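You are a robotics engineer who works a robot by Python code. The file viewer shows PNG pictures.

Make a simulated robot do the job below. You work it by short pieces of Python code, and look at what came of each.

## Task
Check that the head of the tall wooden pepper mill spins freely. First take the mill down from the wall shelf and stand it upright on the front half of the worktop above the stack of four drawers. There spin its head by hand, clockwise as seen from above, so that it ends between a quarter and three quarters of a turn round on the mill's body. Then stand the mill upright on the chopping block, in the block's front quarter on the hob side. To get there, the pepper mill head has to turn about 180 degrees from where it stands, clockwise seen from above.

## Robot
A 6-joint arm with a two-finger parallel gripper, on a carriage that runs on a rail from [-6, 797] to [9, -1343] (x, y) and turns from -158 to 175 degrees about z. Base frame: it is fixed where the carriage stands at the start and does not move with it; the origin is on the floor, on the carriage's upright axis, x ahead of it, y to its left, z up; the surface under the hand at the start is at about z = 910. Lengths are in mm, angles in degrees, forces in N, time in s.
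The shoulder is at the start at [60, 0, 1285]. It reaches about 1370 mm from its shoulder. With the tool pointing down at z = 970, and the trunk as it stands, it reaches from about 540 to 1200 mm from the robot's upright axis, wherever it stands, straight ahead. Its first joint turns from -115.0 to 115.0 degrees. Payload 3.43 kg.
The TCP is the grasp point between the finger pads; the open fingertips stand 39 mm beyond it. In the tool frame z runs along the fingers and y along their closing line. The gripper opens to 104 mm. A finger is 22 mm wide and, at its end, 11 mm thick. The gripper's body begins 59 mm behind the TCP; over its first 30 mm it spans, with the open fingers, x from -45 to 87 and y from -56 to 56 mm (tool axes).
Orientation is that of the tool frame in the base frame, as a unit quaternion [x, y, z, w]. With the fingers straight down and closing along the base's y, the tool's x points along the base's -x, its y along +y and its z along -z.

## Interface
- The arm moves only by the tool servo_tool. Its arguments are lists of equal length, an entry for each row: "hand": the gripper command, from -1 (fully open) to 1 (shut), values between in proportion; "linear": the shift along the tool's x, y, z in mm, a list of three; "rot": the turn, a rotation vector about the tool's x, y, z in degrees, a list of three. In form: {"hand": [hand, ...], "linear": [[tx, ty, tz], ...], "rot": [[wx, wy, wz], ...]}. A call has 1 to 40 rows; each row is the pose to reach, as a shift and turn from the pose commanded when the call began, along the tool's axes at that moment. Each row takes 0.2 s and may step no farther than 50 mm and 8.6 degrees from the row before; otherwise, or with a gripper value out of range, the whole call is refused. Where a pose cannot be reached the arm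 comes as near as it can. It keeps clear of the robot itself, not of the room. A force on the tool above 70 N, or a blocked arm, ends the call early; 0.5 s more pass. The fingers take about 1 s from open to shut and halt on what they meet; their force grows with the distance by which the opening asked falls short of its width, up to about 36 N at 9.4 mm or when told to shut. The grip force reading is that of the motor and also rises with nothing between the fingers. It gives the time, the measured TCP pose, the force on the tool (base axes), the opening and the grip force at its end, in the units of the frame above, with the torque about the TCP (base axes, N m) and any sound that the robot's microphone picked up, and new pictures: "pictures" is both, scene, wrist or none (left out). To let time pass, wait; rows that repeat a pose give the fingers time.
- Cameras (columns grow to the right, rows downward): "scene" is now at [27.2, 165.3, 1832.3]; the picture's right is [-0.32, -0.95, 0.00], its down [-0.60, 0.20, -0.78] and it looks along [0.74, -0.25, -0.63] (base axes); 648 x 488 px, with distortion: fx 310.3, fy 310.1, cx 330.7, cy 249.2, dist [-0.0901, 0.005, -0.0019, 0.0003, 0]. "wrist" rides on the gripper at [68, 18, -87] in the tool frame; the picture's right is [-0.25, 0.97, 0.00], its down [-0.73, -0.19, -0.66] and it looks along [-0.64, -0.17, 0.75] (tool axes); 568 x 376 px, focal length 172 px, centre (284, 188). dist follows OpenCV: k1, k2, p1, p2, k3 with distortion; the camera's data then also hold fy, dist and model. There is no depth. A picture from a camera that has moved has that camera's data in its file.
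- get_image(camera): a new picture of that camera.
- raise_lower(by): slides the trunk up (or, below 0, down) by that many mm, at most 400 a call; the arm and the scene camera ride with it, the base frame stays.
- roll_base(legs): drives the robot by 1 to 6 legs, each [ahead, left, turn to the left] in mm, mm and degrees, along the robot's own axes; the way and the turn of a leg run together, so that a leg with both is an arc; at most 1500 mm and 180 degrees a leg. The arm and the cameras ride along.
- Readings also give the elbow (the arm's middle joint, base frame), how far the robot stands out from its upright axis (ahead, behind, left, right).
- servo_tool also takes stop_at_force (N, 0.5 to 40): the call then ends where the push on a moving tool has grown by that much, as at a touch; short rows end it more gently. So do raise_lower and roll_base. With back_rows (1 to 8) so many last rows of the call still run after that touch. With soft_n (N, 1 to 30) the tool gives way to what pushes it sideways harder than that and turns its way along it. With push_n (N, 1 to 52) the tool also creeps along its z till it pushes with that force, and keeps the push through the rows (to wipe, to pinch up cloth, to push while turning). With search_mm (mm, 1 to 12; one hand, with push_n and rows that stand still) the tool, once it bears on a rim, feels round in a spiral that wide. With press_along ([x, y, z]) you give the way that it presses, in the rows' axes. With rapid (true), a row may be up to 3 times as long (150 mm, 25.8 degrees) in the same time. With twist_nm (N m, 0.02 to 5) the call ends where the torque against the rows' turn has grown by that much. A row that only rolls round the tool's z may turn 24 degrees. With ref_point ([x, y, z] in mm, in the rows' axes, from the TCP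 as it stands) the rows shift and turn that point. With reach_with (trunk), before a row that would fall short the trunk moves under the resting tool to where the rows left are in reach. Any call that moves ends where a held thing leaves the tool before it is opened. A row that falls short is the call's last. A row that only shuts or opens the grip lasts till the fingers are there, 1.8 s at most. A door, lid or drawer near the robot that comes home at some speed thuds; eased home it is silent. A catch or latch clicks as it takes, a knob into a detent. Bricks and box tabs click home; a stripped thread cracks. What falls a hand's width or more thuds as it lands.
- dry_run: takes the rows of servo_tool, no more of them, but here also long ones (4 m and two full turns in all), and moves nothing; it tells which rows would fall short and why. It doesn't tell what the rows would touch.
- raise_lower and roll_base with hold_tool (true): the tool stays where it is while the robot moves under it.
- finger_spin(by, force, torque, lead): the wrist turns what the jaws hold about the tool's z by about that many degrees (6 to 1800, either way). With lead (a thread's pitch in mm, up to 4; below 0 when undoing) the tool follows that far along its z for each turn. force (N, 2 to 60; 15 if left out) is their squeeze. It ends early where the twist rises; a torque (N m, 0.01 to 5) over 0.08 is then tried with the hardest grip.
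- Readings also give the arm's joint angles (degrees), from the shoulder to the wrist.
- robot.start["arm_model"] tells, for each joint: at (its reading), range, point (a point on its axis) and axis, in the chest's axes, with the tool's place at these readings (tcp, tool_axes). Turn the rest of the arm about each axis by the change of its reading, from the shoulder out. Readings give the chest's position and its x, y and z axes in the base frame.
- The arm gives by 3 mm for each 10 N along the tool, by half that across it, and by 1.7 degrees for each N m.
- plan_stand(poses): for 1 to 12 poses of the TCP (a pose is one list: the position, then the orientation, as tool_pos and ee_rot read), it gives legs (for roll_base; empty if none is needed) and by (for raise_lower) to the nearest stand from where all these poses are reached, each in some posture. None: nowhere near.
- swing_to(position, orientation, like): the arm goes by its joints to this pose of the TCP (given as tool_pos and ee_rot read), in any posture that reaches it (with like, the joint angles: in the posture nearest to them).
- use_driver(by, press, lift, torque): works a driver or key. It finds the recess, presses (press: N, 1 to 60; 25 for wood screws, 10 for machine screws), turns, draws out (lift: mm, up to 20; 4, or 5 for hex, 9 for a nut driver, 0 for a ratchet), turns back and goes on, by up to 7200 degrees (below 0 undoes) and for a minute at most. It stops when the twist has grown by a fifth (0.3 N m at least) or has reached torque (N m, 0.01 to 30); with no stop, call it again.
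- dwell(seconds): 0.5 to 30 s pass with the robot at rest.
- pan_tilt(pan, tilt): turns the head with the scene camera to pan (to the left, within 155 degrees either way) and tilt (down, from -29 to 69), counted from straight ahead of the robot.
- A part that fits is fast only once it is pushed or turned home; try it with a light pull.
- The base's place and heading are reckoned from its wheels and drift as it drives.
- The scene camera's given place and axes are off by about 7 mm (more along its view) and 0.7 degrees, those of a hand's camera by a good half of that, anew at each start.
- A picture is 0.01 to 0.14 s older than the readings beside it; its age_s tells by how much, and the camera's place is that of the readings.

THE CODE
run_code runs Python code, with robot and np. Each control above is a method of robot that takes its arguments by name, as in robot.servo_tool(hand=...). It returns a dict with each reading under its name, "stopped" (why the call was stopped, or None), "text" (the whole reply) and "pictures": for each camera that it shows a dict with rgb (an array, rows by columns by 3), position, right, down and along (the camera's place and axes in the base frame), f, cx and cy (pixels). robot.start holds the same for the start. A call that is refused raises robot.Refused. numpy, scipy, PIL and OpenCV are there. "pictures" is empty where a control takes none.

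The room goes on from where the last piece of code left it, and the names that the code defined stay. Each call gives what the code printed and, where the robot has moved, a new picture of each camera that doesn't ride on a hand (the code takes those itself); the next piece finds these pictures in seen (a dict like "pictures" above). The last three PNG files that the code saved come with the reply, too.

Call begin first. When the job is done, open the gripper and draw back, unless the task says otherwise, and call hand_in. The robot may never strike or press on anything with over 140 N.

Request:
begin()

```text
The code runs in /workdir/runs/start0.
time_s: 0.0
tool_pos: [625.9, -91.7, 1657.4]
ee_rot: [-0.001, 1.0, 0.0, 0.0]
wrist_force: [0.9, -0.1, -0.2]
ft_torque: [-0.01, -0.01, 0.04]
grip_width: 104.2
grasp_force: 0.0
joint angles: [9.2, 6.2, 0.0, 101.3, 0.0, 72.5, -9.3]
elbow: [177.8, -20.4, 1965.7]
trunk travel left (down, up): [-900.0, 90.0]
robot x, y, heading: [-0.2, 2.4, -0.0]
stands out: [681.0, 261.0, 1028.0, 1574.0]
chest position: [-0.0, -0.2, 1284.1]
chest axes: [[1.0, 0.0, 0.0], [0.0, 1.0, 0.0], [0.0, 0.0, 1.0]]
head pan, tilt: [-18.6, 39.0]
at 0 s; pictures: scene
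```

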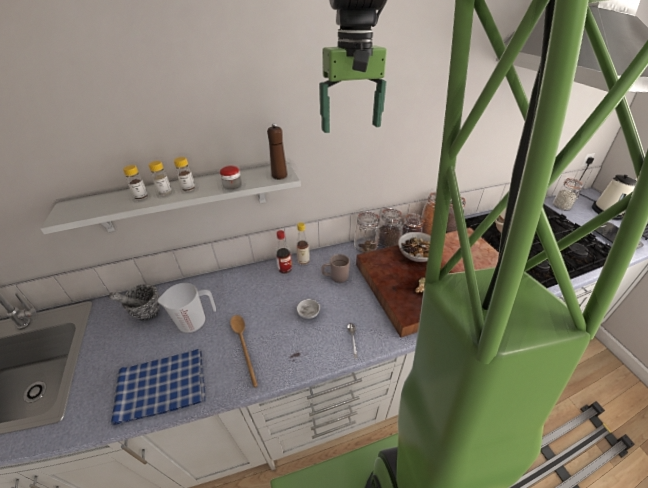

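```python
import json
s=robot.start
for k,v in s.items():
    if k=='pictures':
        for c,p in v.items():
            print(c,{kk:(vv if kk!='rgb' else vv.shape) for kk,vv in p.items()})
    else: print(k, v)
from PIL import Image
r=robot.get_image(camera='wrist')
print(r['text'])
p=r['pictures']['wrist']
print({kk:(vv if kk!='rgb' else vv.shape) for kk,vv in p.items()})
Image.fromarray(p['rgb']).resize((1136,752),Image.LANCZOS).save('w.png')
Image.fromarray(s['pictures']['scene']['rgb']).resize((1296*1,976),Image.LANCZOS).save('s.png')
```

```text
stopped None
text time_s: 0.0
tool_pos: [625.9, -91.7, 1657.4]
ee_rot: [-0.001, 1.0, 0.0, 0.0]
wrist_force: [0.9, -0.1, -0.2]
ft_torque: [-0.01, -0.01, 0.04]
grip_width: 104.2
grasp_force: 0.0
joint angles: [9.2, 6.2, 0.0, 101.3, 0.0, 72.5, -9.3]
elbow: [177.8, -20.4, 1965.7]
trunk travel left (down, up): [-900.0, 90.0]
robot x, y, heading: [-0.2, 2.4, -0.0]
stands out: [681.0, 261.0, 1028.0, 1574.0]
chest position: [-0.0, -0.2, 1284.1]
chest axes: [[1.0, 0.0, 0.0], [0.0, 1.0, 0.0], [0.0, 0.0, 1.0]]
head pan, tilt: [-18.6, 39.0]
time_s 0.0
tool_pos [625.9, -91.7, 1657.4]
ee_rot [-0.001, 1.0, 0.0, 0.0]
wrist_force [0.9, -0.1, -0.2]
ft_torque [-0.01, -0.01, 0.04]
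grip_width 104.2
grasp_force 0.0
joint angles [9.2, 6.2, 0.0, 101.3, 0.0, 72.5, -9.3]
elbow [177.8, -20.4, 1965.7]
trunk travel left (down, up) [-900.0, 90.0]
robot x, y, heading [-0.2, 2.4, -0.0]
stands out [681.0, 261.0, 1028.0, 1574.0]
chest position [-0.0, -0.2, 1284.1]
chest axes [[1.0, 0.0, 0.0], [0.0, 1.0, 0.0], [0.0, 0.0, 1.0]]
head pan, tilt [-18.6, 39.0]
scene {'position': array([  27.2,  165.3, 1832.3]), 'right': array([-0.3194, -0.9476,  0.    ]), 'down': array([-0.5961,  0.2009, -0.7773]), 'along': array([ 0.7366, -0.2483, -0.6291]), 'f': 310.3, 'cx': 330.7, 'cy': 249.2, 'fy': 310.1, 'dist': array([-0.0901,  0.005 , -0.0019,  0.0003,  0.    ]), 'model': 'radial', 'age_s': 0.051, 'rgb': (488, 648, 3)}
wrist {'position': array([ 558.5,  -73.7, 1743.6]), 'right': array([0.2535, 0.9673, 0.0012]), 'down': array([ 0.7287, -0.1918,  0.6575]), 'along': array([ 0.6362, -0.1658, -0.7535]), 'f': 171.9, 'cx': 284.0, 'cy': 188.0, 'age_s': 0.036, 'rgb': (376, 568, 3)}
arm_model {'at': [9.25, 6.2, 0.0, 101.33, -0.02, 72.47, -9.25], 'range': [[-112.0, 112.0], [-18.0, 155.0], [0.0, 0.0], [2.0, 147.0], [-164.0, 164.0], [-115.0, 115.0], [-172.0, 172.0]], 'point': [[60.0, 0.0, -100.0], [60.0, 0.0, 0.0], [82.1, -3.6, 205.8], [179.1, -19.4, 680.9], [331.5, -44.2, 680.8], [625.9, -92.1, 586.6], [625.8, -92.1, 516.6]], 'axis': [[0.0, 0.0, -1.0], [0.1607, 0.987, 0.0], [0.0, 0.0, 0.0], [0.1607, 0.987, 0.0], [0.9411, -0.1532, -0.3013], [0.1606, 0.987, -0.0003], [-0.0001, -0.0003, -1.0]], 'slides': [False, False, False, False, False, False, False], 'tcp': [625.8, -92.2, 372.1], 'tool_axes': [[-1.0, -0.0002, 0.0001], [-0.0002, 1.0, -0.0003], [-0.0001, -0.0003, -1.0]]}
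taken
{'position': array([ 558.5,  -73.7, 1743.6]), 'right': array([0.2535, 0.9673, 0.0012]), 'down': array([ 0.7287, -0.1918,  0.6575]), 'along': array([ 0.6362, -0.1658, -0.7535]), 'f': 171.9, 'cx': 284.0, 'cy': 188.0, 'age_s': 0.036, 'rgb': (376, 568, 3)}
at 0 s; pictures: w.png, s.png
```

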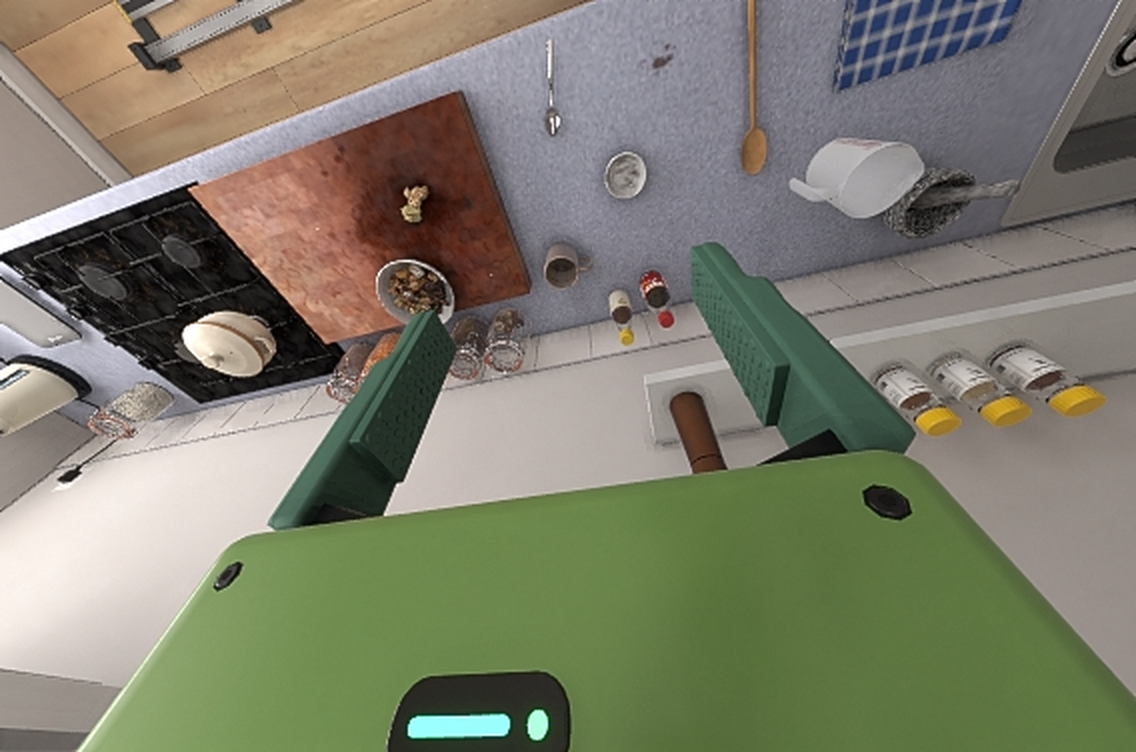

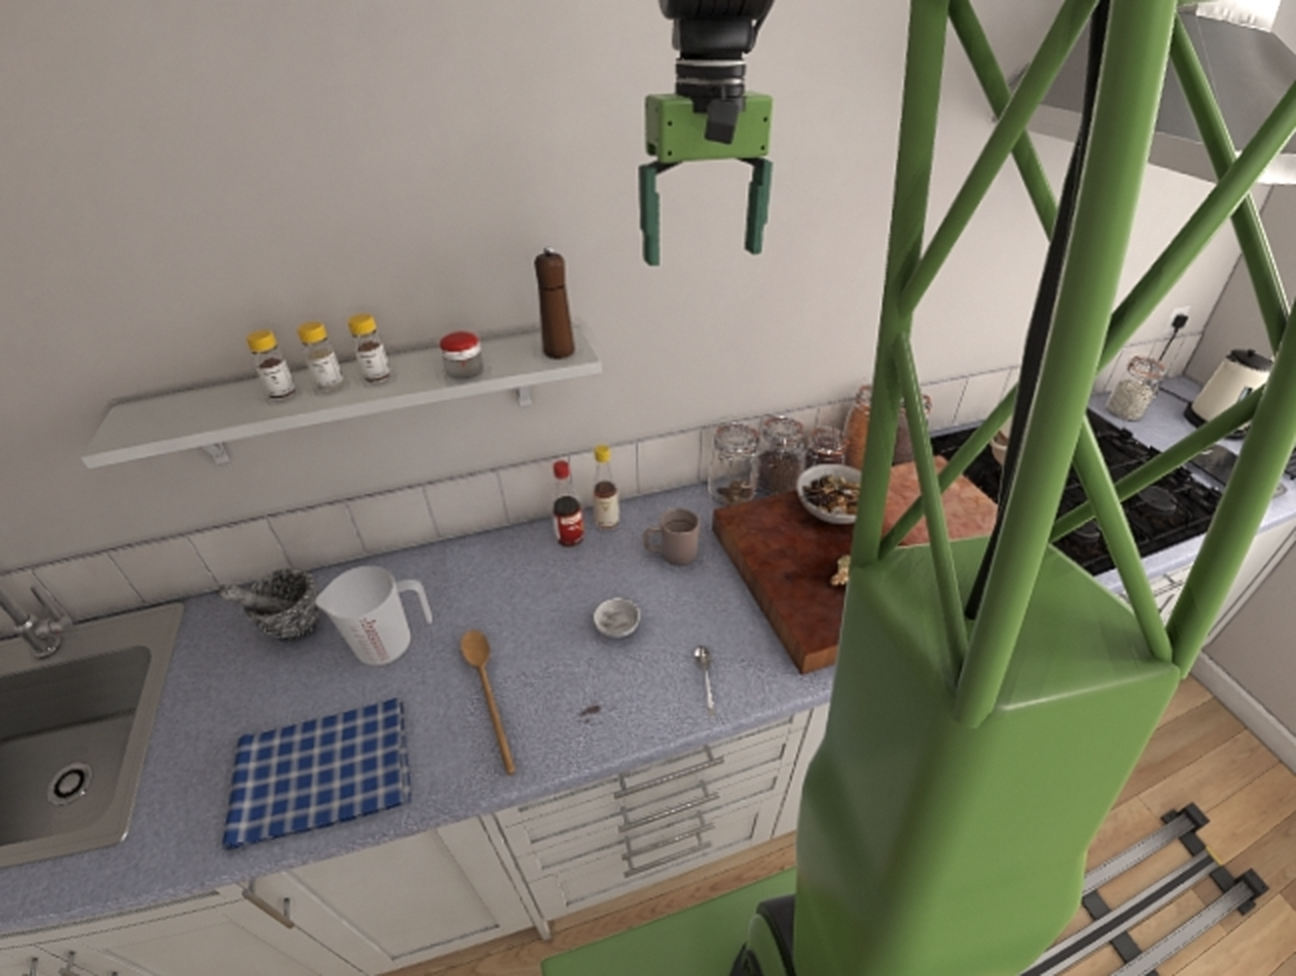

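```python
import cv2
from scipy.spatial.transform import Rotation as Rot
from PIL import Image, ImageDraw
np.set_printoptions(precision=1,suppress=True)
def ray(p,u,v):
    if 'dist' in p and p['dist'] is not None:
        K=np.array([[p['f'],0,p['cx']],[0,p.get('fy',p['f']),p['cy']],[0,0,1]])
        x,y=cv2.undistortPointsIter(np.array([[[u,v]]],float),K,np.array(p['dist'],float),None,None,(3,100,1e-9))[0,0]
    else:
        x=(u-p['cx'])/p['f']; y=(v-p['cy'])/p['f']
    d=np.array(p['right'])*x+np.array(p['down'])*y+np.array(p['along'])
    return np.array(p['position'],float), d/np.linalg.norm(d)
def onz(p,u,v,z):
    o,d=ray(p,u,v); return o+d*(z-o[2])/d[2]
def onx(p,u,v,x):
    o,d=ray(p,u,v); return o+d*(x-o[0])/d[0]
def proj(p,P):
    q=np.array(P,float)-np.array(p['position'])
    x=q@p['right']/(q@p['along']); y=q@p['down']/(q@p['along'])
    if 'dist' in p and p['dist'] is not None:
        k1,k2,p1,p2,k3=p['dist']; r2=x*x+y*y
        f=1+k1*r2+k2*r2*r2+k3*r2**3
        x,y=x*f+2*p1*x*y+p2*(r2+2*x*x), y*f+p1*(r2+2*y*y)+2*p2*x*y
    return np.array([p['cx']+p['f']*x,p['cy']+p.get('fy',p['f'])*y])
def tri(obs):
    A=np.zeros((3,3));b=np.zeros(3);rs=[]
    for p,u,v in obs:
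        o,d=ray(p,u,v);M=np.eye(3)-np.outer(d,d);A+=M;b+=M@o;rs.append((o,M))
    X=np.linalg.solve(A,b)
    return X,[round(float(np.linalg.norm(M@(X-o))),1) for o,M in rs]
def crop(p,box,name,k=4,grid=None):
    im=Image.fromarray(p['rgb']).crop(box); im=im.resize((im.width*k,im.height*k),Image.BICUBIC)
    if grid:
        d=ImageDraw.Draw(im)
        for u in range((box[0]//grid+1)*grid,box[2],grid):
            d.line([((u-box[0]+.5)*k,0),((u-box[0]+.5)*k,8)],fill=(255,255,0)); d.text(((u-box[0]+.5)*k+2,8),str(u),fill=(255,255,0))
        for v in range((box[1]//grid+1)*grid,box[3],grid):
            d.line([(0,(v-box[1]+.5)*k),(8,(v-box[1]+.5)*k)],fill=(255,255,0)); d.text((10,(v-box[1]+.5)*k-5),str(v),fill=(255,255,0))
    im.save(name)
def full(p,name,k=2):
    im=Image.fromarray(p['rgb']); im.resize((im.width*k,im.height*k),Image.LANCZOS).save(name)
S0=robot.start['pictures']['scene']; W0=p
print('bowl',tri([(S0,308.5,309),(W0,313,87)]))
print('stain',tri([(S0,295,355.5),(W0,331,31)]))
print('shelf front right top corner',tri([(S0,300.5,181.5),(W0,322,188)]))
print('millbase',tri([(S0,279,175),(W0,343,202)]))
print('block fl top',tri([(S0,401.5,328),(W0,230,45.5)]))
print('block bl top',tri([(S0,357,255),(W0,264,146.5)]))
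for n,(u,v) in dict(drawL=(247,406),drawR=(405,352),edge=(100,446),back=(200,275),spoon=(255,386),tsp=(356,356),tsp2=(351,327)).items():
    print(n,onz(S0,u,v,910))
for n,(u,v) in dict(fl=(230,45.5),bl=(264,146.5),fr=(95,93),br=(163,172),ginger=(207,102),bowl=(207,146)).items():
    print(n,onz(W0,u,v,950))
crop(S0,(200,100,330,220),'a.png',8,10)
```

```text
bowl (array([729.6,   5.5, 977.9]), [5.8, 5.8])
stain (array([584.4,  93.4, 943.1]), [5.5, 5.5])
shelf front right top corner (array([ 904.4,  -40.4, 1377.2]), [11.8, 11.8])
millbase (array([ 987.4,   15.6, 1369.8]), [10.5, 10.5])
block fl top (array([ 532.2, -247.9, 1010.1]), [1.3, 1.3])
block bl top (array([ 900.3, -249.2, 1025.4]), [7.6, 7.6])
drawL [484.3 273.4 910. ]
drawR [ 500.8 -260.1  910. ]
edge [478.5 696.8 910. ]
back [1118.8  397.6  910. ]
spoon [540.7 240.6 910. ]
tsp [541.5 -97.3 910. ]
tsp2 [ 658.2 -125.1  910. ]
fl [ 529.5 -263.5  950. ]
bl [ 933.2 -275.5  950. ]
fr [ 526.4 -870.9  950. ]
br [ 937.9 -880.2  950. ]
ginger [ 674.3 -442.4  950. ]
bowl [ 857.5 -552.8  950. ]
at 0 s; pictures: a.png
```

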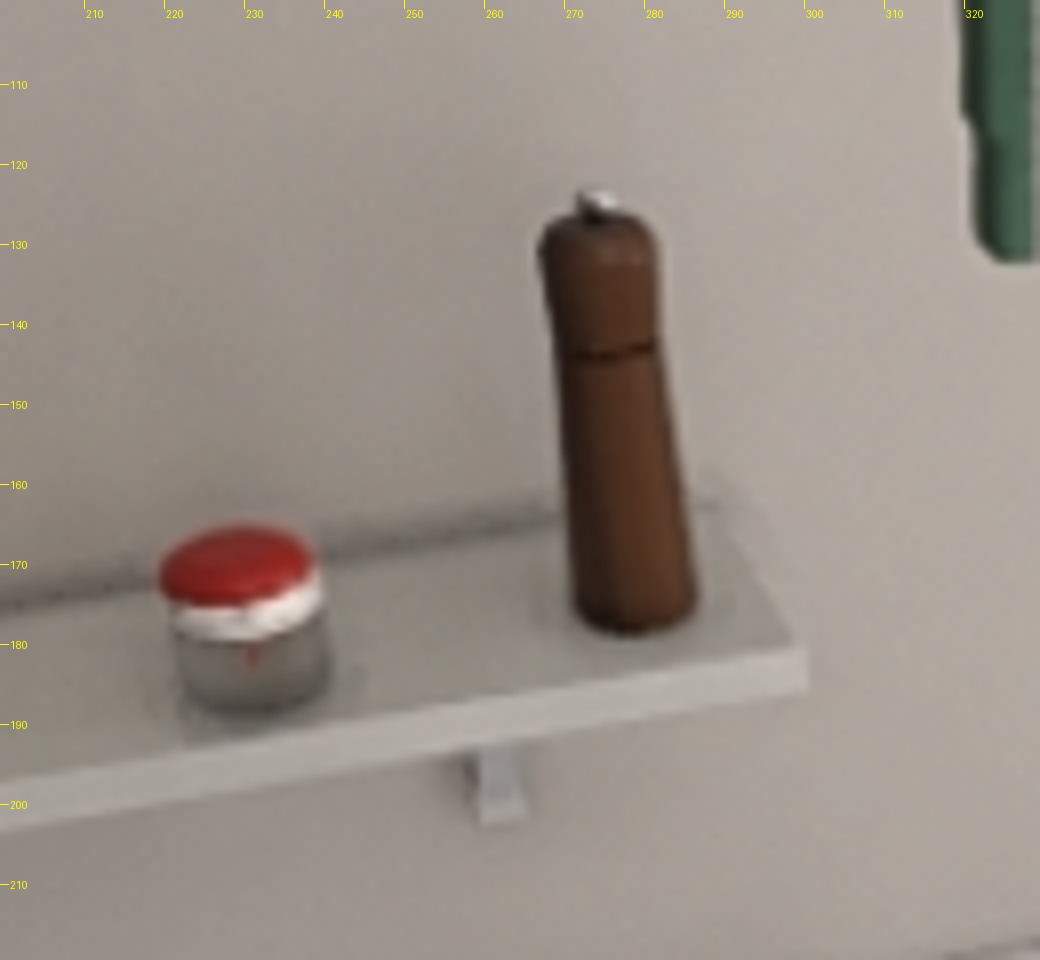

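```python
from scipy.spatial.transform import Slerp
last=robot.start
def Rm(pitch,yaw=0,roll=0):
    # pitch: degrees below level; yaw: heading of the fingers; camera below / toward robot at roll 0
    ph=np.radians(pitch)
    z=np.array([np.cos(ph),0,-np.sin(ph)]); y=np.array([0,1.,0]); x=np.cross(y,z)
    return Rot.from_euler('z',yaw,degrees=True)*Rot.from_matrix(np.c_[x,y,z])*Rot.from_euler('z',roll,degrees=True)
cmdP=np.array(last['tool_pos'],float); cmdR=Rot.from_quat(last['ee_rot']); HAND=-1.0
def sync(r):
    global cmdP,cmdR,last
    last=r; cmdP=np.array(r['tool_pos'],float); cmdR=Rot.from_quat(r['ee_rot'])
def rows_to(P,R,step=30,astep=6,ease=True):
    P=np.array(P,float); d=P-cmdP; rv=(cmdR.inv()*R).as_rotvec(degrees=True)
    k=1.5 if ease else 1
    n=int(max(1,np.ceil(k*np.linalg.norm(d)/step),np.ceil(k*np.linalg.norm(rv)/astep)))
    t=np.arange(1,n+1)/n
    if ease: t=t*t*(3-2*t)
    dl=cmdR.inv().apply(d)
    return [list(map(float,dl*s)) for s in t],[list(map(float,rv*s)) for s in t]
def brief(r):
    print('t',r['time_s'],'pos',r['tool_pos'],'q',r['ee_rot'],'F',r['wrist_force'],'T',r['ft_torque'],'w',r['grip_width'],'gf',r['grasp_force'],'\n   j',r['joint angles'],'chest',r['chest position'],'stopped',r['stopped'])
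    for l in r['text'].split('\n'):
        if not any(l.startswith(k) for k in ['time_s','tool_pos','ee_rot','wrist_force','ft_torque','grip_width','grasp_force','joint angles','elbow','trunk travel','robot x','stands out','chest','head pan']): print('   |',l)
def move(P,R=None,hand=None,step=30,astep=6,ease=True,pics='none',**kw):
    global cmdP,cmdR,last,HAND
    if R is None: R=cmdR
    if hand is not None: HAND=hand
    lin,rot=rows_to(P,R,step,astep,ease)
    assert len(lin)<=40,len(lin)
    a=dict(hand=[HAND]*len(lin),linear=lin,rot=rot,**kw)
    if pics!='none': a['pictures']=pics
    r=robot.servo_tool(**a); last=r
    if r['stopped']: sync(r)
    else: cmdP=np.array(P,float); cmdR=R
    brief(r); return r
def dry(P,R):
    lin,rot=rows_to(P,R,50,8.5,False)
    r=robot.dry_run(hand=[HAND]*len(lin),linear=lin,rot=rot); print(r['text']); return r
def wpic(): return robot.get_image(camera='wrist')['pictures']['wrist']
def spic(): return robot.get_image(camera='scene')['pictures']['scene']
print(Rm(90).as_quat())
dry([740,15,1500],Rm(15))
```

```text
[0. 1. 0. 0.]
would fall short: row 6, 7, 8, 9 (row 6: the arm can't take that pose from this posture; short by 7.0 mm and 2.0 degrees; another posture of the arm reaches the last pose; with reach_with the robot looks for a place from which the rows are in reach)
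at 0 s; pictures: scene
```

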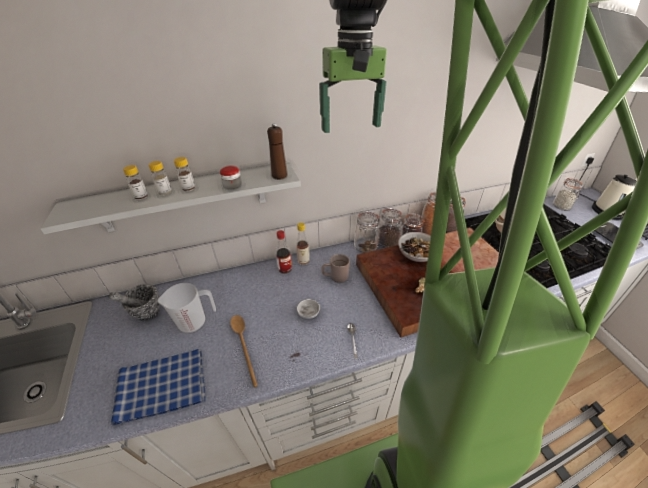

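```python
from scipy.optimize import least_squares
AM=robot.start['arm_model']
def fk(q,chest=(0,0,1285),heading=0,allpts=False):
    R=Rot.identity(); t=np.zeros(3); pts=[]
    for i in range(7):
        ax=np.array(AM['axis'][i]); pt=np.array(AM['point'][i])
        pts.append(R.apply(pt)+t)
        if np.linalg.norm(ax)<.5: continue
        r=Rot.from_rotvec(ax/np.linalg.norm(ax)*np.radians(q[i]-AM['at'][i]))
        t=R.apply(pt-r.apply(pt))+t; R=R*r
    H=Rot.from_euler('z',heading,degrees=True)
    P=H.apply(R.apply(AM['tcp'])+t)+np.array(chest)
    Rt=H*R*Rot.from_matrix(np.array(AM['tool_axes']).T)
    if allpts: return P,Rt,[H.apply(p)+np.array(chest) for p in pts]
    return P,Rt
def ik(P,R,q0,chest=(0,0,1285),heading=0):
    idx=[0,1,3,4,5,6]
    def f(x):
        q=np.zeros(7);q[idx]=x;p,r=fk(q,chest,heading)
        return np.r_[p-P,(r.inv()*R).as_rotvec()*300]
    s=least_squares(f,np.array(q0,float)[idx]); q=np.zeros(7);q[idx]=s.x
    return q,float(np.linalg.norm(s.fun))
q0=robot.start['joint angles']
print(ik(np.array([740,0,1500]),Rm(15),[0,10,0,120,0,-30,0]))
print(ik(np.array([1000,15,1460]),Rm(15),[0,10,0,120,0,-30,0]))
for ch in [1285,1375,1000,800,600]:
  print(ch,ik(np.array([620,0,1010]),Rm(15),[0,30,0,140,0,-60,0],(0,0,ch)), ik(np.array([620,0,1100]),Rm(90),[0,30,0,120,0,30,0],(0,0,ch)))
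move([680,0,1650],Rm(90))
dry([740,0,1500],Rm(15))
W1=wpic(); full(W1,'w.png')
```

```text
(array([  0. ,  14.5,   0. , 137.8,  -0. , -47.3,   0. ]), 4.614993578520687e-13)
(array([ -1.2,  32.2,   0. , 108.7,   1.9, -36. ,  -1.3]), 7.315865213271864e-13)
1285 (array([   0. ,   77.5,    0. ,  153.9,   -0. , -126.5,    0. ]), 4.324927589161336e-13) (array([  0. ,  41.4,   0. , 135.8,   0. ,   2.8,  -0. ]), 2.6317469517514643e-13)
1375 (array([   0. ,   85.7,    0. ,  147.2,   -0. , -127.9,    0. ]), 3.941492980701908e-13) (array([  0. ,  50.6,   0. , 135.5,  -0. ,  -6.1,   0. ]), 2.2594350327348293e-12)
1000 (array([  0. ,  38. ,   0. , 161.3,  -0. , -94.3,   0. ]), 5.857797706380408e-13) (array([  0. ,  16.5,   0. , 125.5,  -0. ,  38. ,   0. ]), 2.5589376871463388e-11)
800 (array([  0. ,   8. ,   0. , 150.6,   0. , -53.6,   0. ]), 5.802086993242487e-13) (array([  0. ,   6.8,   0. , 109.8,  -0. ,  63.3,   0. ]), 1.1403892636036347e-13)
600 (array([  0. ,  -8.1,   0. , 132.9,   0. , -19.7,  -0. ]), 1.044545027811139e-11) (array([ 0. ,  4.4,  0. , 87.7, -0. , 88. ,  0. ]), 2.897650401158525e-10)
t 1.7 pos [679.8, 0.1, 1650.9] q [-0.001, 1.0, 0.0, 0.0] F [0.7, -0.1, -0.3] T [-0.04, -0.03, 0.01] w 104.2 gf 0.0 
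   j [0.0, 10.1, 0.0, 97.1, -0.1, 72.9, 0.1] chest [-0.2, -0.2, 1284.1] stopped None
   | joints allow a turn about the tool's z of: [170.0, -170.0]
every row is in reach
at 2 s; pictures: scene, w.png
```

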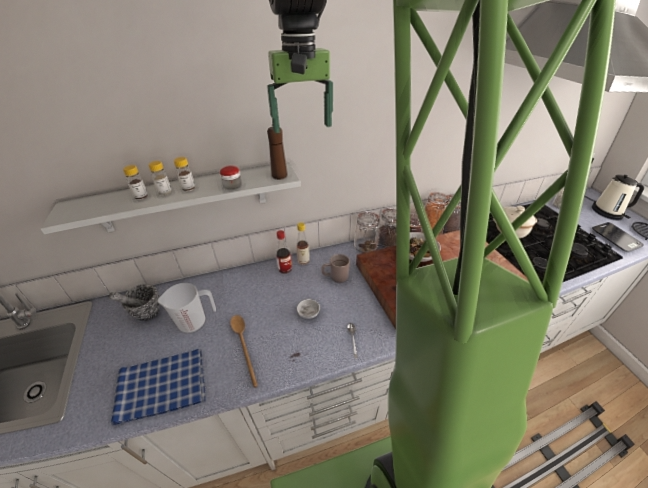

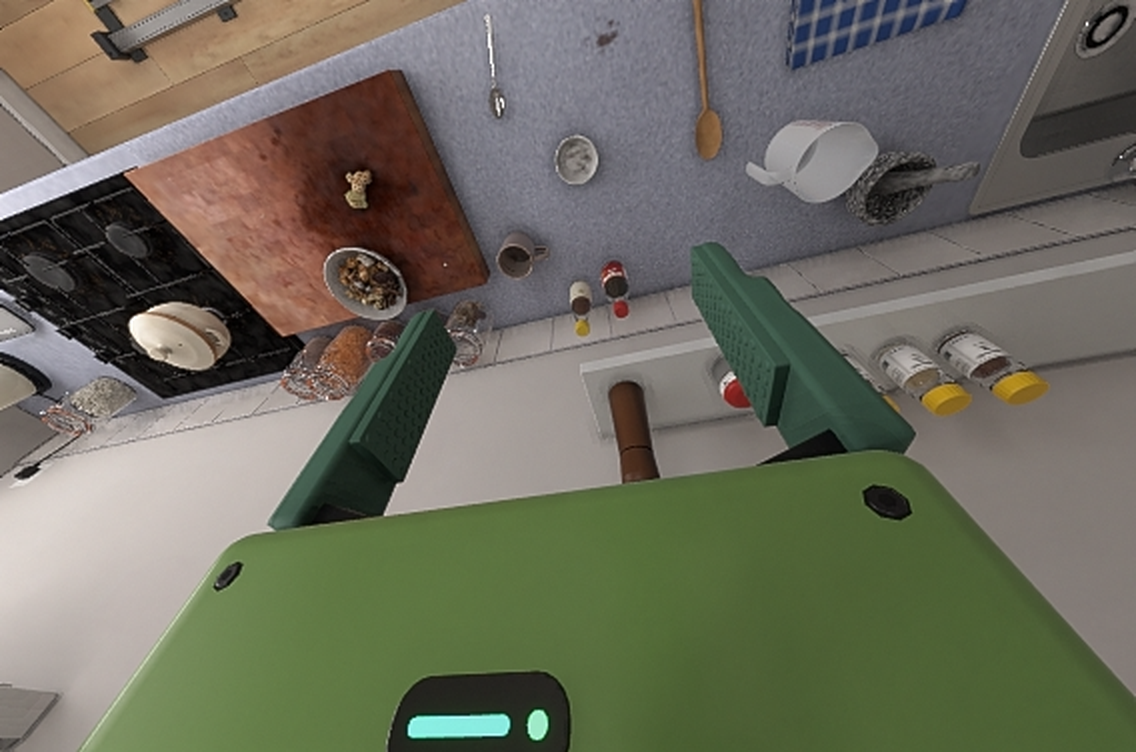

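```python
S1=seen['scene']
r=move([740,0,1500],Rm(15))
W2=wpic(); full(W2,'w.png')
```

```text
t 5.8 pos [740.3, -2.0, 1500.1] q [0.001, 0.794, 0.0, 0.608] F [-0.7, -1.3, 1.3] T [-0.01, 0.01, 0.0] w 104.2 gf 0.1 
   j [0.1, 14.6, 0.0, 137.8, -0.1, -47.2, 0.1] chest [0.2, -0.3, 1284.1] stopped None
   | joints allow a turn about the tool's z of: [170.0, -170.0]
at 6 s; pictures: scene, w.png
```

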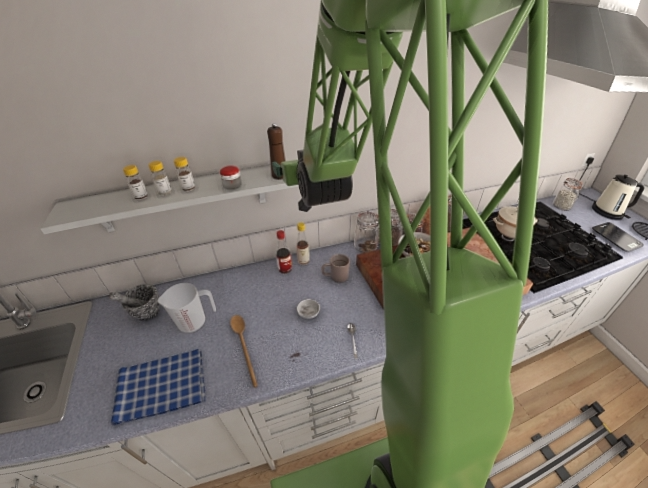

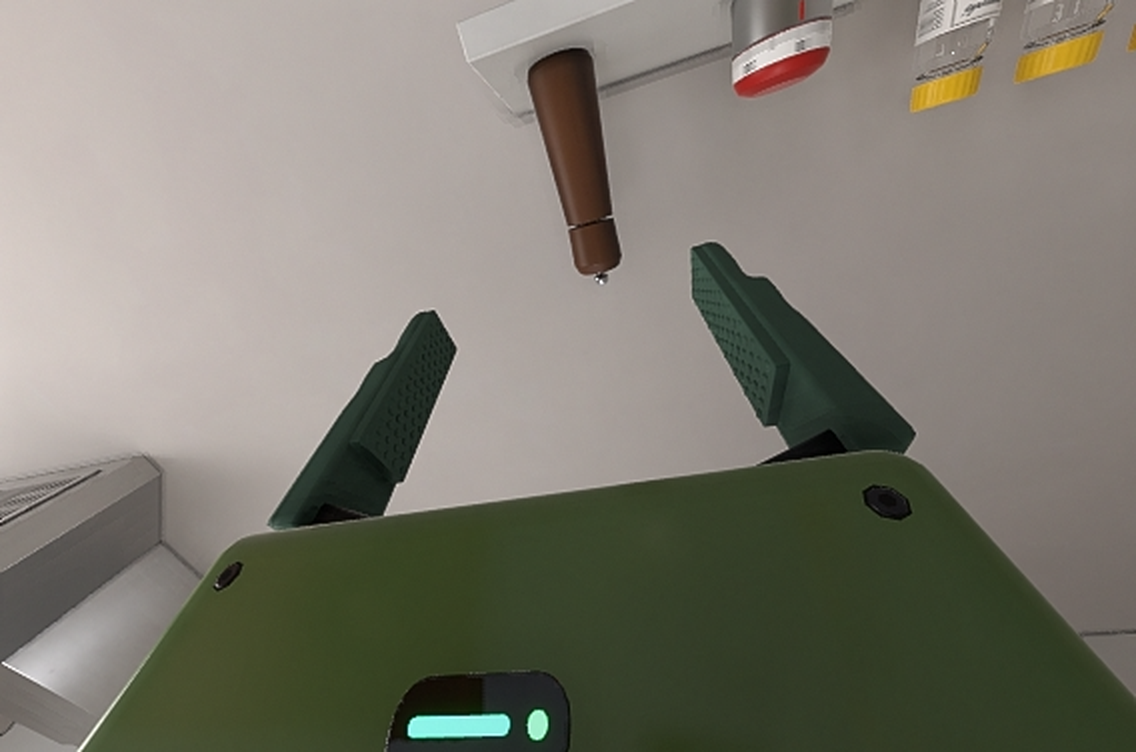

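```python
move([800,110,1480],Rm(20,-15)); W3=wpic()
move([800,-110,1480],Rm(20,15)); W4=wpic()
crop(W2,(220,0,360,160),'a.png',6,10)
full(W3,'b.png'); full(W4,'c.png')
```

```text
t 7.7 pos [800.9, 109.8, 1480.4] q [0.108, 0.812, -0.073, 0.568] F [0.4, -0.9, 0.6] T [0.0, -0.01, -0.02] w 104.2 gf 0.1 
   j [-16.5, 20.2, 0.0, 127.3, 44.8, -43.9, -23.6] chest [-0.0, -0.3, 1284.1] stopped None
   | joints allow a turn about the tool's z of: [190.0, -150.0]
t 10.4 pos [800.4, -110.3, 1479.0] q [-0.107, 0.813, 0.076, 0.568] F [0.6, -0.4, -0.1] T [0.01, -0.01, 0.01] w 104.2 gf 0.1 
   j [16.7, 20.4, 0.0, 127.1, -45.3, -43.9, 24.1] chest [0.3, -0.4, 1284.1] stopped None
   | joints allow a turn about the tool's z of: [150.0, -190.0]
at 10 s; pictures: scene, a.png, b.png, c.png
```

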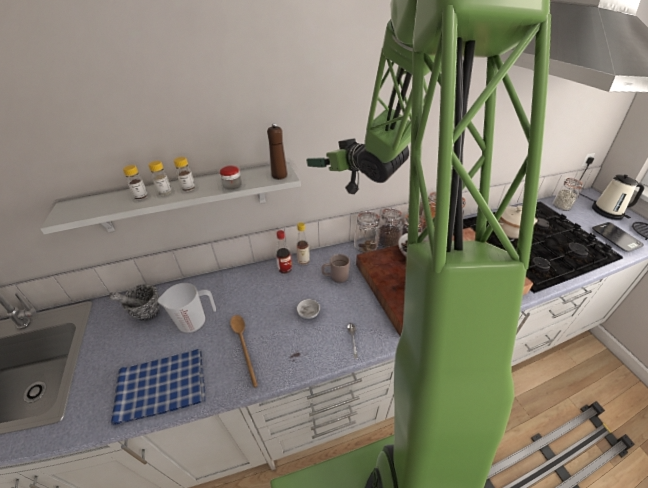

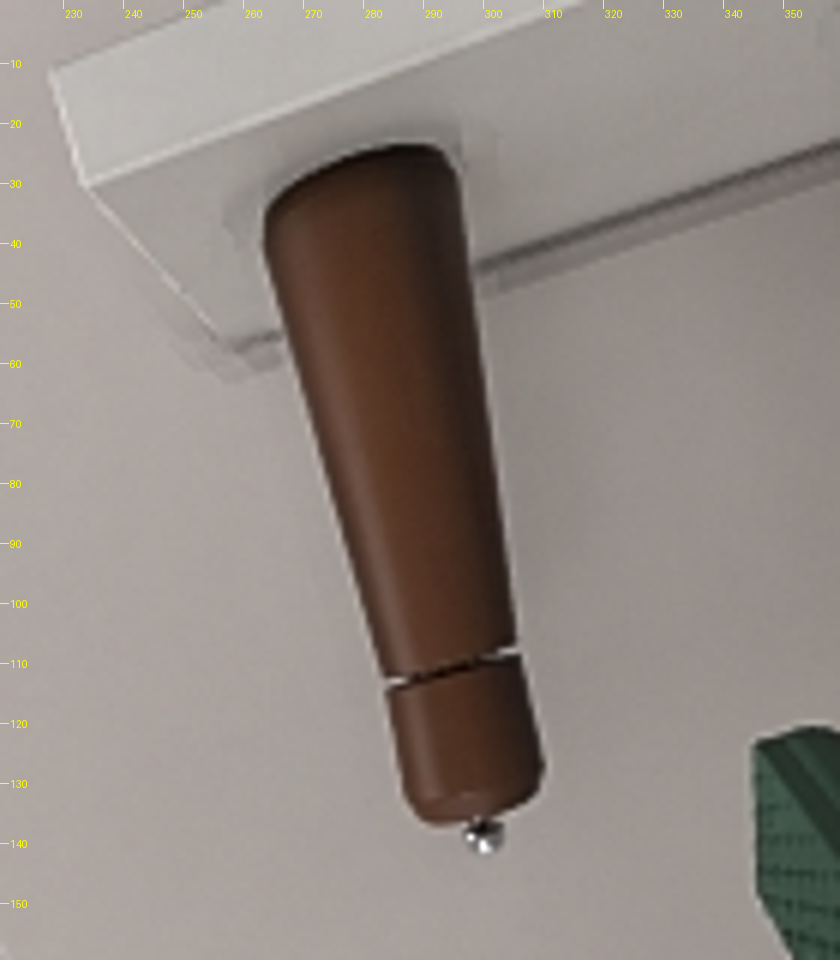

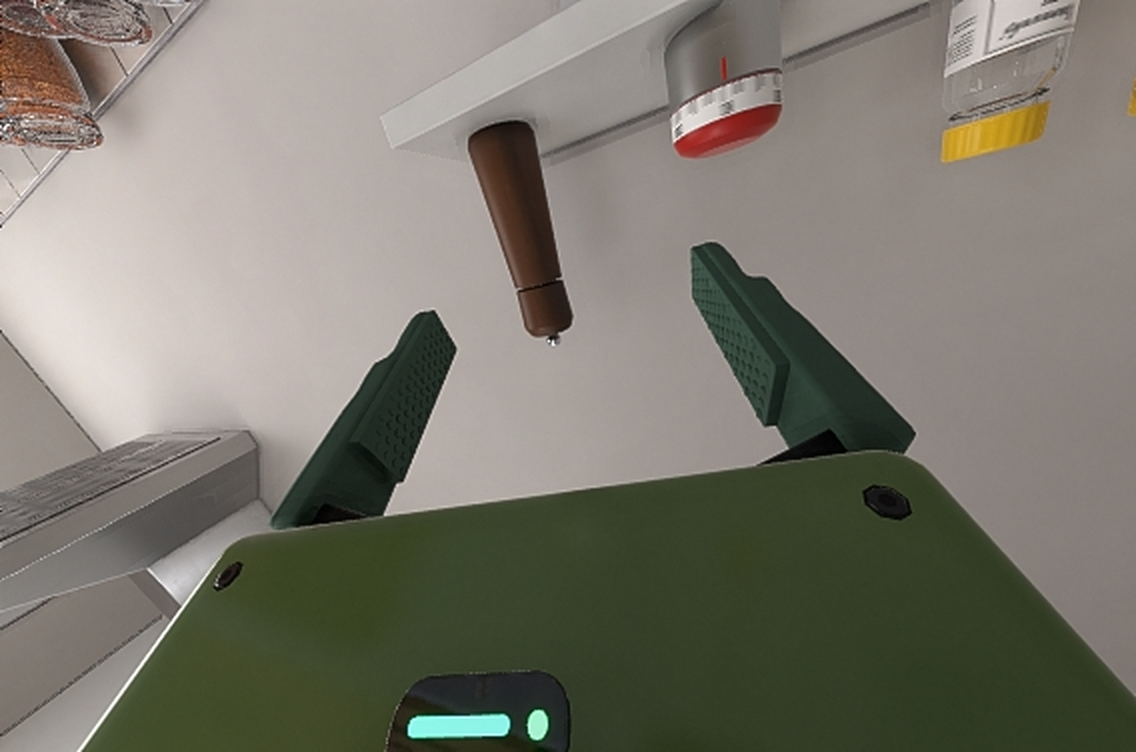

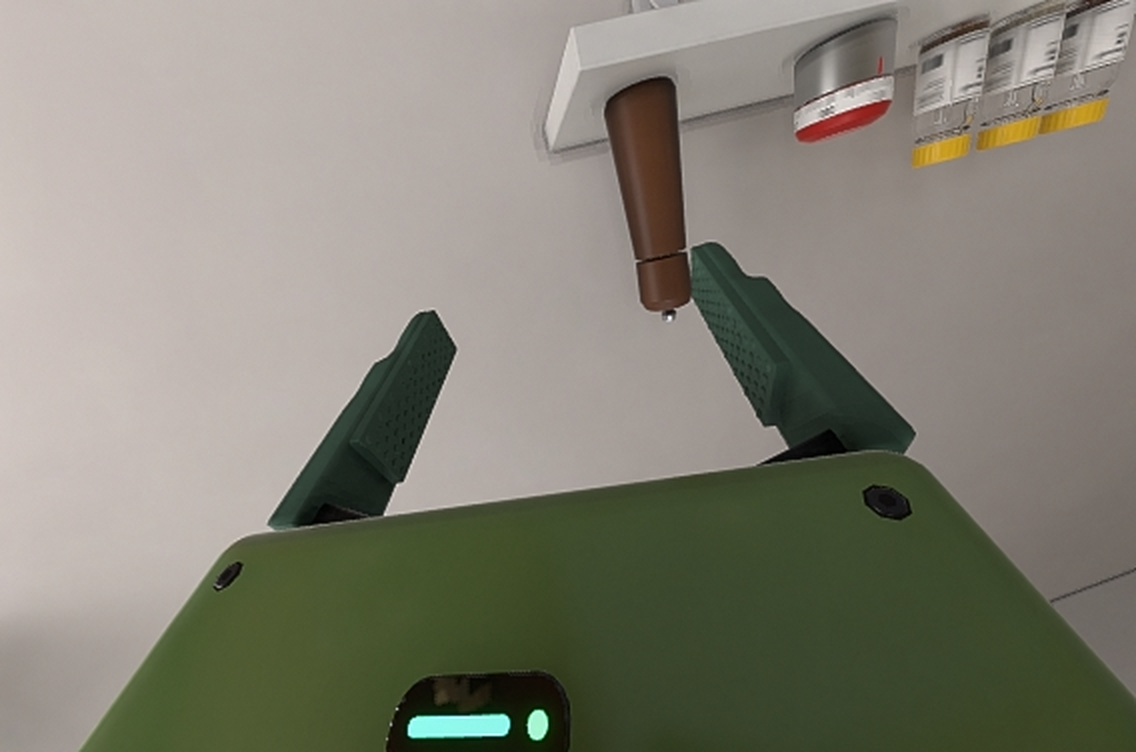

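```python
print('knob',tri([(W2,300,138.8),(W3,276.5,169.8),(W4,334.3,157.2)]))
print('knob+scene',tri([(W2,300,138.8),(W3,276.5,169.8),(W4,334.3,157.2),(S0,274,125)]))
print('gap',tri([(W2,294.8,110.3),(W3,269.5,142),(W4,330.5,127.3)]))
print('shelf corner top',tri([(W2,233.5,30),(W3,195.5,74),(W4,289.5,33)]))
print('shelf corner bottom',tri([(W2,228,11),(W3,190,57.5),(W4,286,13.5)]))
print('shelf back corner',tri([(W2,258,57.5),(W4,273,76)]))
crop(seen['scene'],(290,120,420,220),'a.png',8,10)
crop(W3,(180,40,320,190),'b.png',6,10)
crop(W4,(260,0,380,170),'c.png',6,10)
```

```text
knob (array([ 999.4,    9.5, 1522.1]), [0.4, 1.1, 0.9])
knob+scene (array([1012.4,   11.8, 1527.2]), [4.2, 7.8, 4.4, 10.6])
gap (array([ 999.5,   10.6, 1468.2]), [0.4, 1.2, 0.9])
shelf corner top (array([ 941.6,  -48. , 1347.8]), [0.4, 1.0, 1.2])
shelf corner bottom (array([ 942.3,  -47.7, 1328. ]), [0.1, 0.3, 0.1])
shelf back corner (array([1115.4,  -48.5, 1344.3]), [0.6, 0.6])
at 10 s; pictures: a.png, b.png, c.png
```

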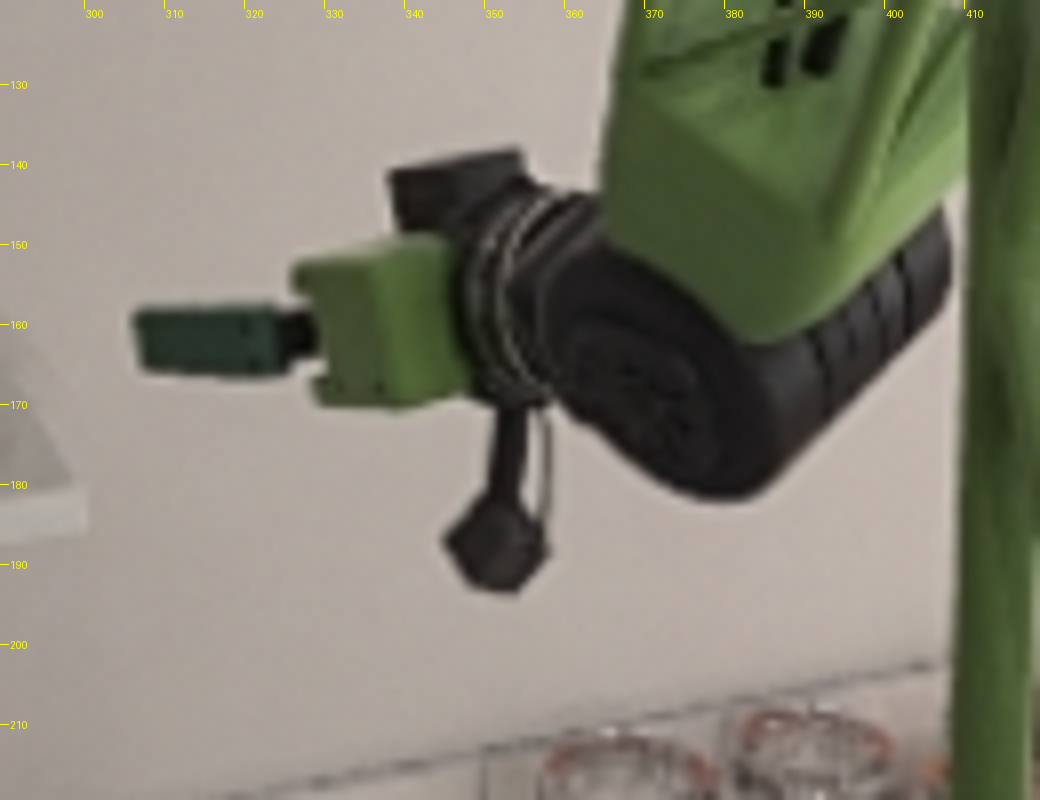

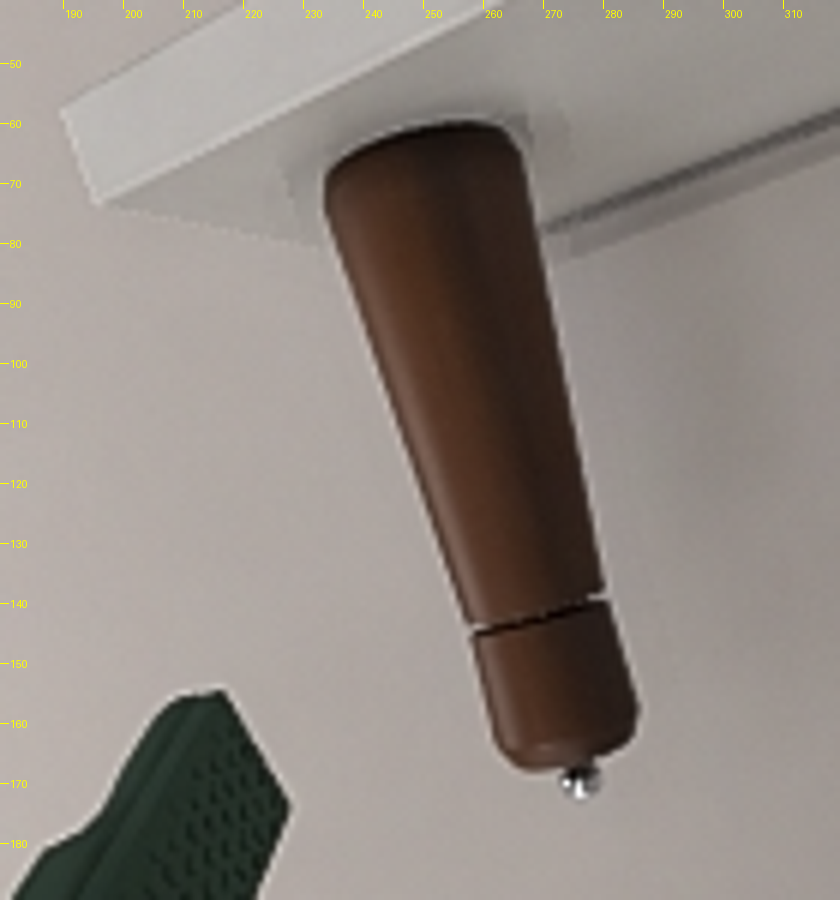

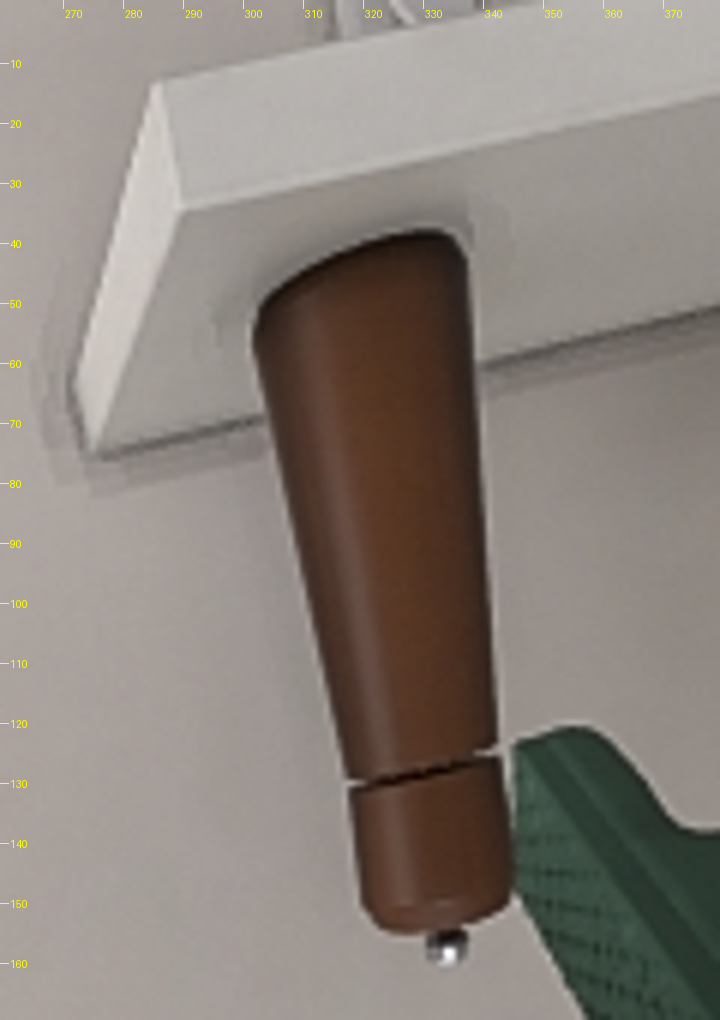

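```python
move([890,10,1437],Rm(20,0)); W5=wpic()
def toolpt(r,p): return np.array(r['tool_pos'])+Rot.from_quat(r['ee_rot']).apply(p)
def overlay(p,pts,name,k=2,box=None):
    im=Image.fromarray(p['rgb'])
    if box is None: box=(0,0,im.width,im.height)
    im=im.crop(box); im=im.resize((im.width*k,im.height*k),Image.BICUBIC); d=ImageDraw.Draw(im)
    for P in pts:
        u,v=(proj(p,P)-np.array(box[:2])+.5)*k; d.ellipse([u-2,v-2,u+2,v+2],fill=(255,255,0))
    im.save(name)
pts=[toolpt(last,[a,b,c]) for a in(-11,11) for b in (-52.1,52.1) for c in (39,0)]+[[999.5,10,z] for z in (1347,1437,1468,1522)]
overlay(W5,pts,'a.png',3,(120,0,480,280))
def width(p,a,b,c):
    # distance between two silhouette rays at the axis point c
    out=[]
    for u,v in (a,b):
        o,d=ray(p,u,v); n=np.array([-d[1],d[0]]);n/=np.linalg.norm(n); s=(np.array(c)-o[:2])@n
        t=((np.array(c)-o[:2])@d[:2])/(d[:2]@d[:2]); out.append((round(s,1),round(o[2]+t*d[2],1)))
    return out
c=(999.5,10)
print(width(W4,(301.7,55),(337.3,45),c),width(W4,(317.3,129),(342.3,123.5),c),width(W4,(317.7,131),(342.8,125.7),c),width(W4,(319.8,149),(345,144),c))
print(width(W3,(233.6,72),(266.6,66),c),width(W3,(257.8,143),(280.2,137.5),c),width(W3,(262,163),(286,158),c))
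```

```text
t 12.4 pos [890.8, 9.1, 1435.9] q [0.002, 0.82, -0.001, 0.572] F [0.5, 0.9, 1.1] T [0.01, 0.0, -0.01] w 104.2 gf 0.1 
   j [-0.8, 26.8, 0.0, 122.1, 1.6, -38.9, -0.8] chest [0.1, -0.1, 1284.1] stopped None
   | joints allow a turn about the tool's z of: [170.0, -170.0]
[(np.float64(26.8), np.float64(1350.7)), (np.float64(-26.6), np.float64(1354.8))] [(np.float64(22.1), np.float64(1464.8)), (np.float64(-20.5), np.float64(1465.5))] [(np.float64(22.0), np.float64(1468.3)), (np.float64(-20.9), np.float64(1469.3))] [(np.float64(23.7), np.float64(1500.6)), (np.float64(-20.9), np.float64(1500.8))]
[(np.float64(25.7), np.float64(1351.0)), (np.float64(-27.9), np.float64(1354.5))] [(np.float64(20.6), np.float64(1465.7)), (np.float64(-21.6), np.float64(1466.5))] [(np.float64(23.6), np.float64(1502.8)), (np.float64(-23.0), np.float64(1505.5))]
at 12 s; pictures: scene, a.png
```

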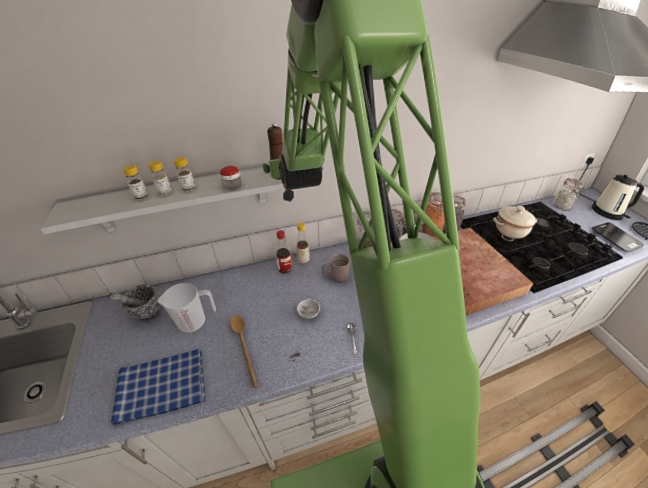

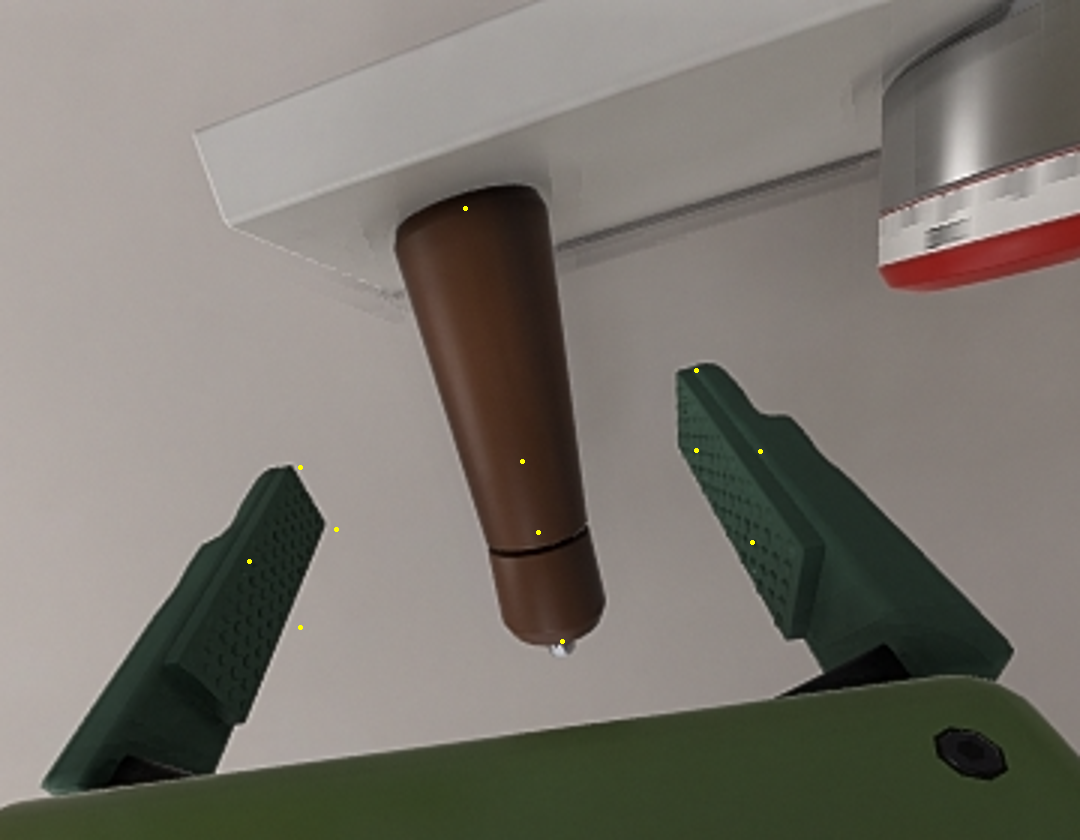

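```python
crop(W5,(170,30,360,230),'a.png',5,10)
crop(W5,(190,110,370,250),'b.png',6,10)
camR=Rot.from_quat(robot.start['ee_rot']).inv()*Rot.from_matrix(np.c_[W0['right'],W0['down'],W0['along']])
camT=Rot.from_quat(robot.start['ee_rot']).inv().apply(W0['position']-np.array(robot.start['tool_pos']))
print(camT, np.round(camR.as_matrix(),3).tolist())
def corr(p,x):
    Rc=Rot.from_matrix(np.c_[p['right'],p['down'],p['along']]); Rt=Rc*camR.inv()
    q=dict(p); q['position']=np.array(p['position'])+Rt.apply(x[:3])
    M=(Rt*Rot.from_rotvec(np.radians(x[3:6]))*camR).as_matrix(); q['right'],q['down'],q['along']=M.T
    return q
TC=dict(position=camT,right=camR.as_matrix()[:,0],down=camR.as_matrix()[:,1],along=camR.as_matrix()[:,2],f=171.9,cx=284.,cy=188.)
obs={'knob':[(W2,300,138.8),(W3,276.5,169.8),(W4,334.3,157.2),(W5,307,215.2)],
 'c1':[(W2,233.5,30),(W3,195.7,73.3),(W4,289.7,34),(W5,196,75)],
 'c2':[(W2,228,11),(W3,190,57.5),(W4,285.5,13.3),(W5,184.3,44)]}
fing=[((1,-1),(216.5,154.8)),((-1,-1),(227.5,173.8)),((1,1),(345.2,123.8)),((-1,1),(345.8,148.5))]
def res(x):
    out=list(x[:3]/4)+list(x[3:6]/.4)
    hw,hy,tz=x[6:9]; out+=[(hw-11)/1,(hy-52.1)/1,(tz-39)/1]
    for (a,b),uv in fing: out+=list((proj(corr(TC,x),[a*hw,b*hy,tz])-uv)/.7)
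    for i,(k,o) in enumerate(obs.items()):
        X=x[9+3*i:12+3*i]
        for p,u,v in o: out+=list((proj(corr(p,x),X)-[u,v])/.7)
    return np.array(out)
x0=np.r_[np.zeros(6),11,52.1,39,np.concatenate([tri(o)[0] for o in obs.values()])]
sol=least_squares(res,x0); print(np.round(sol.x,2).tolist()); print(sol.fun)
CX=sol.x[:6]
```

```text
[ 67.4  18.1 -86.2] [[-0.255, -0.728, -0.636], [0.967, -0.193, -0.167], [-0.001, -0.657, 0.753]]
[-0.03, 3.18, 0.71, 0.2, -0.31, 0.1, 10.23, 51.85, 39.03, 997.92, 11.66, 1523.9, 942.97, -45.25, 1349.35, 943.29, -45.56, 1329.03]
[-0.   0.8  0.2  0.5 -0.8  0.2 -0.8 -0.3  0.  -0.1  0.8  0.6  1.  -0.2
 -0.8  0.  -0.9  0.6  0.2 -0.6 -0.1  0.7  1.  -0.4 -0.9  0.2 -0.1  0.
 -0.1  0.3  1.3 -0.5 -0.7 -0.2 -0.5 -0.4 -0.8  0.1  0.6  0.1  0.3]
at 12 s; pictures: a.png, b.png
```

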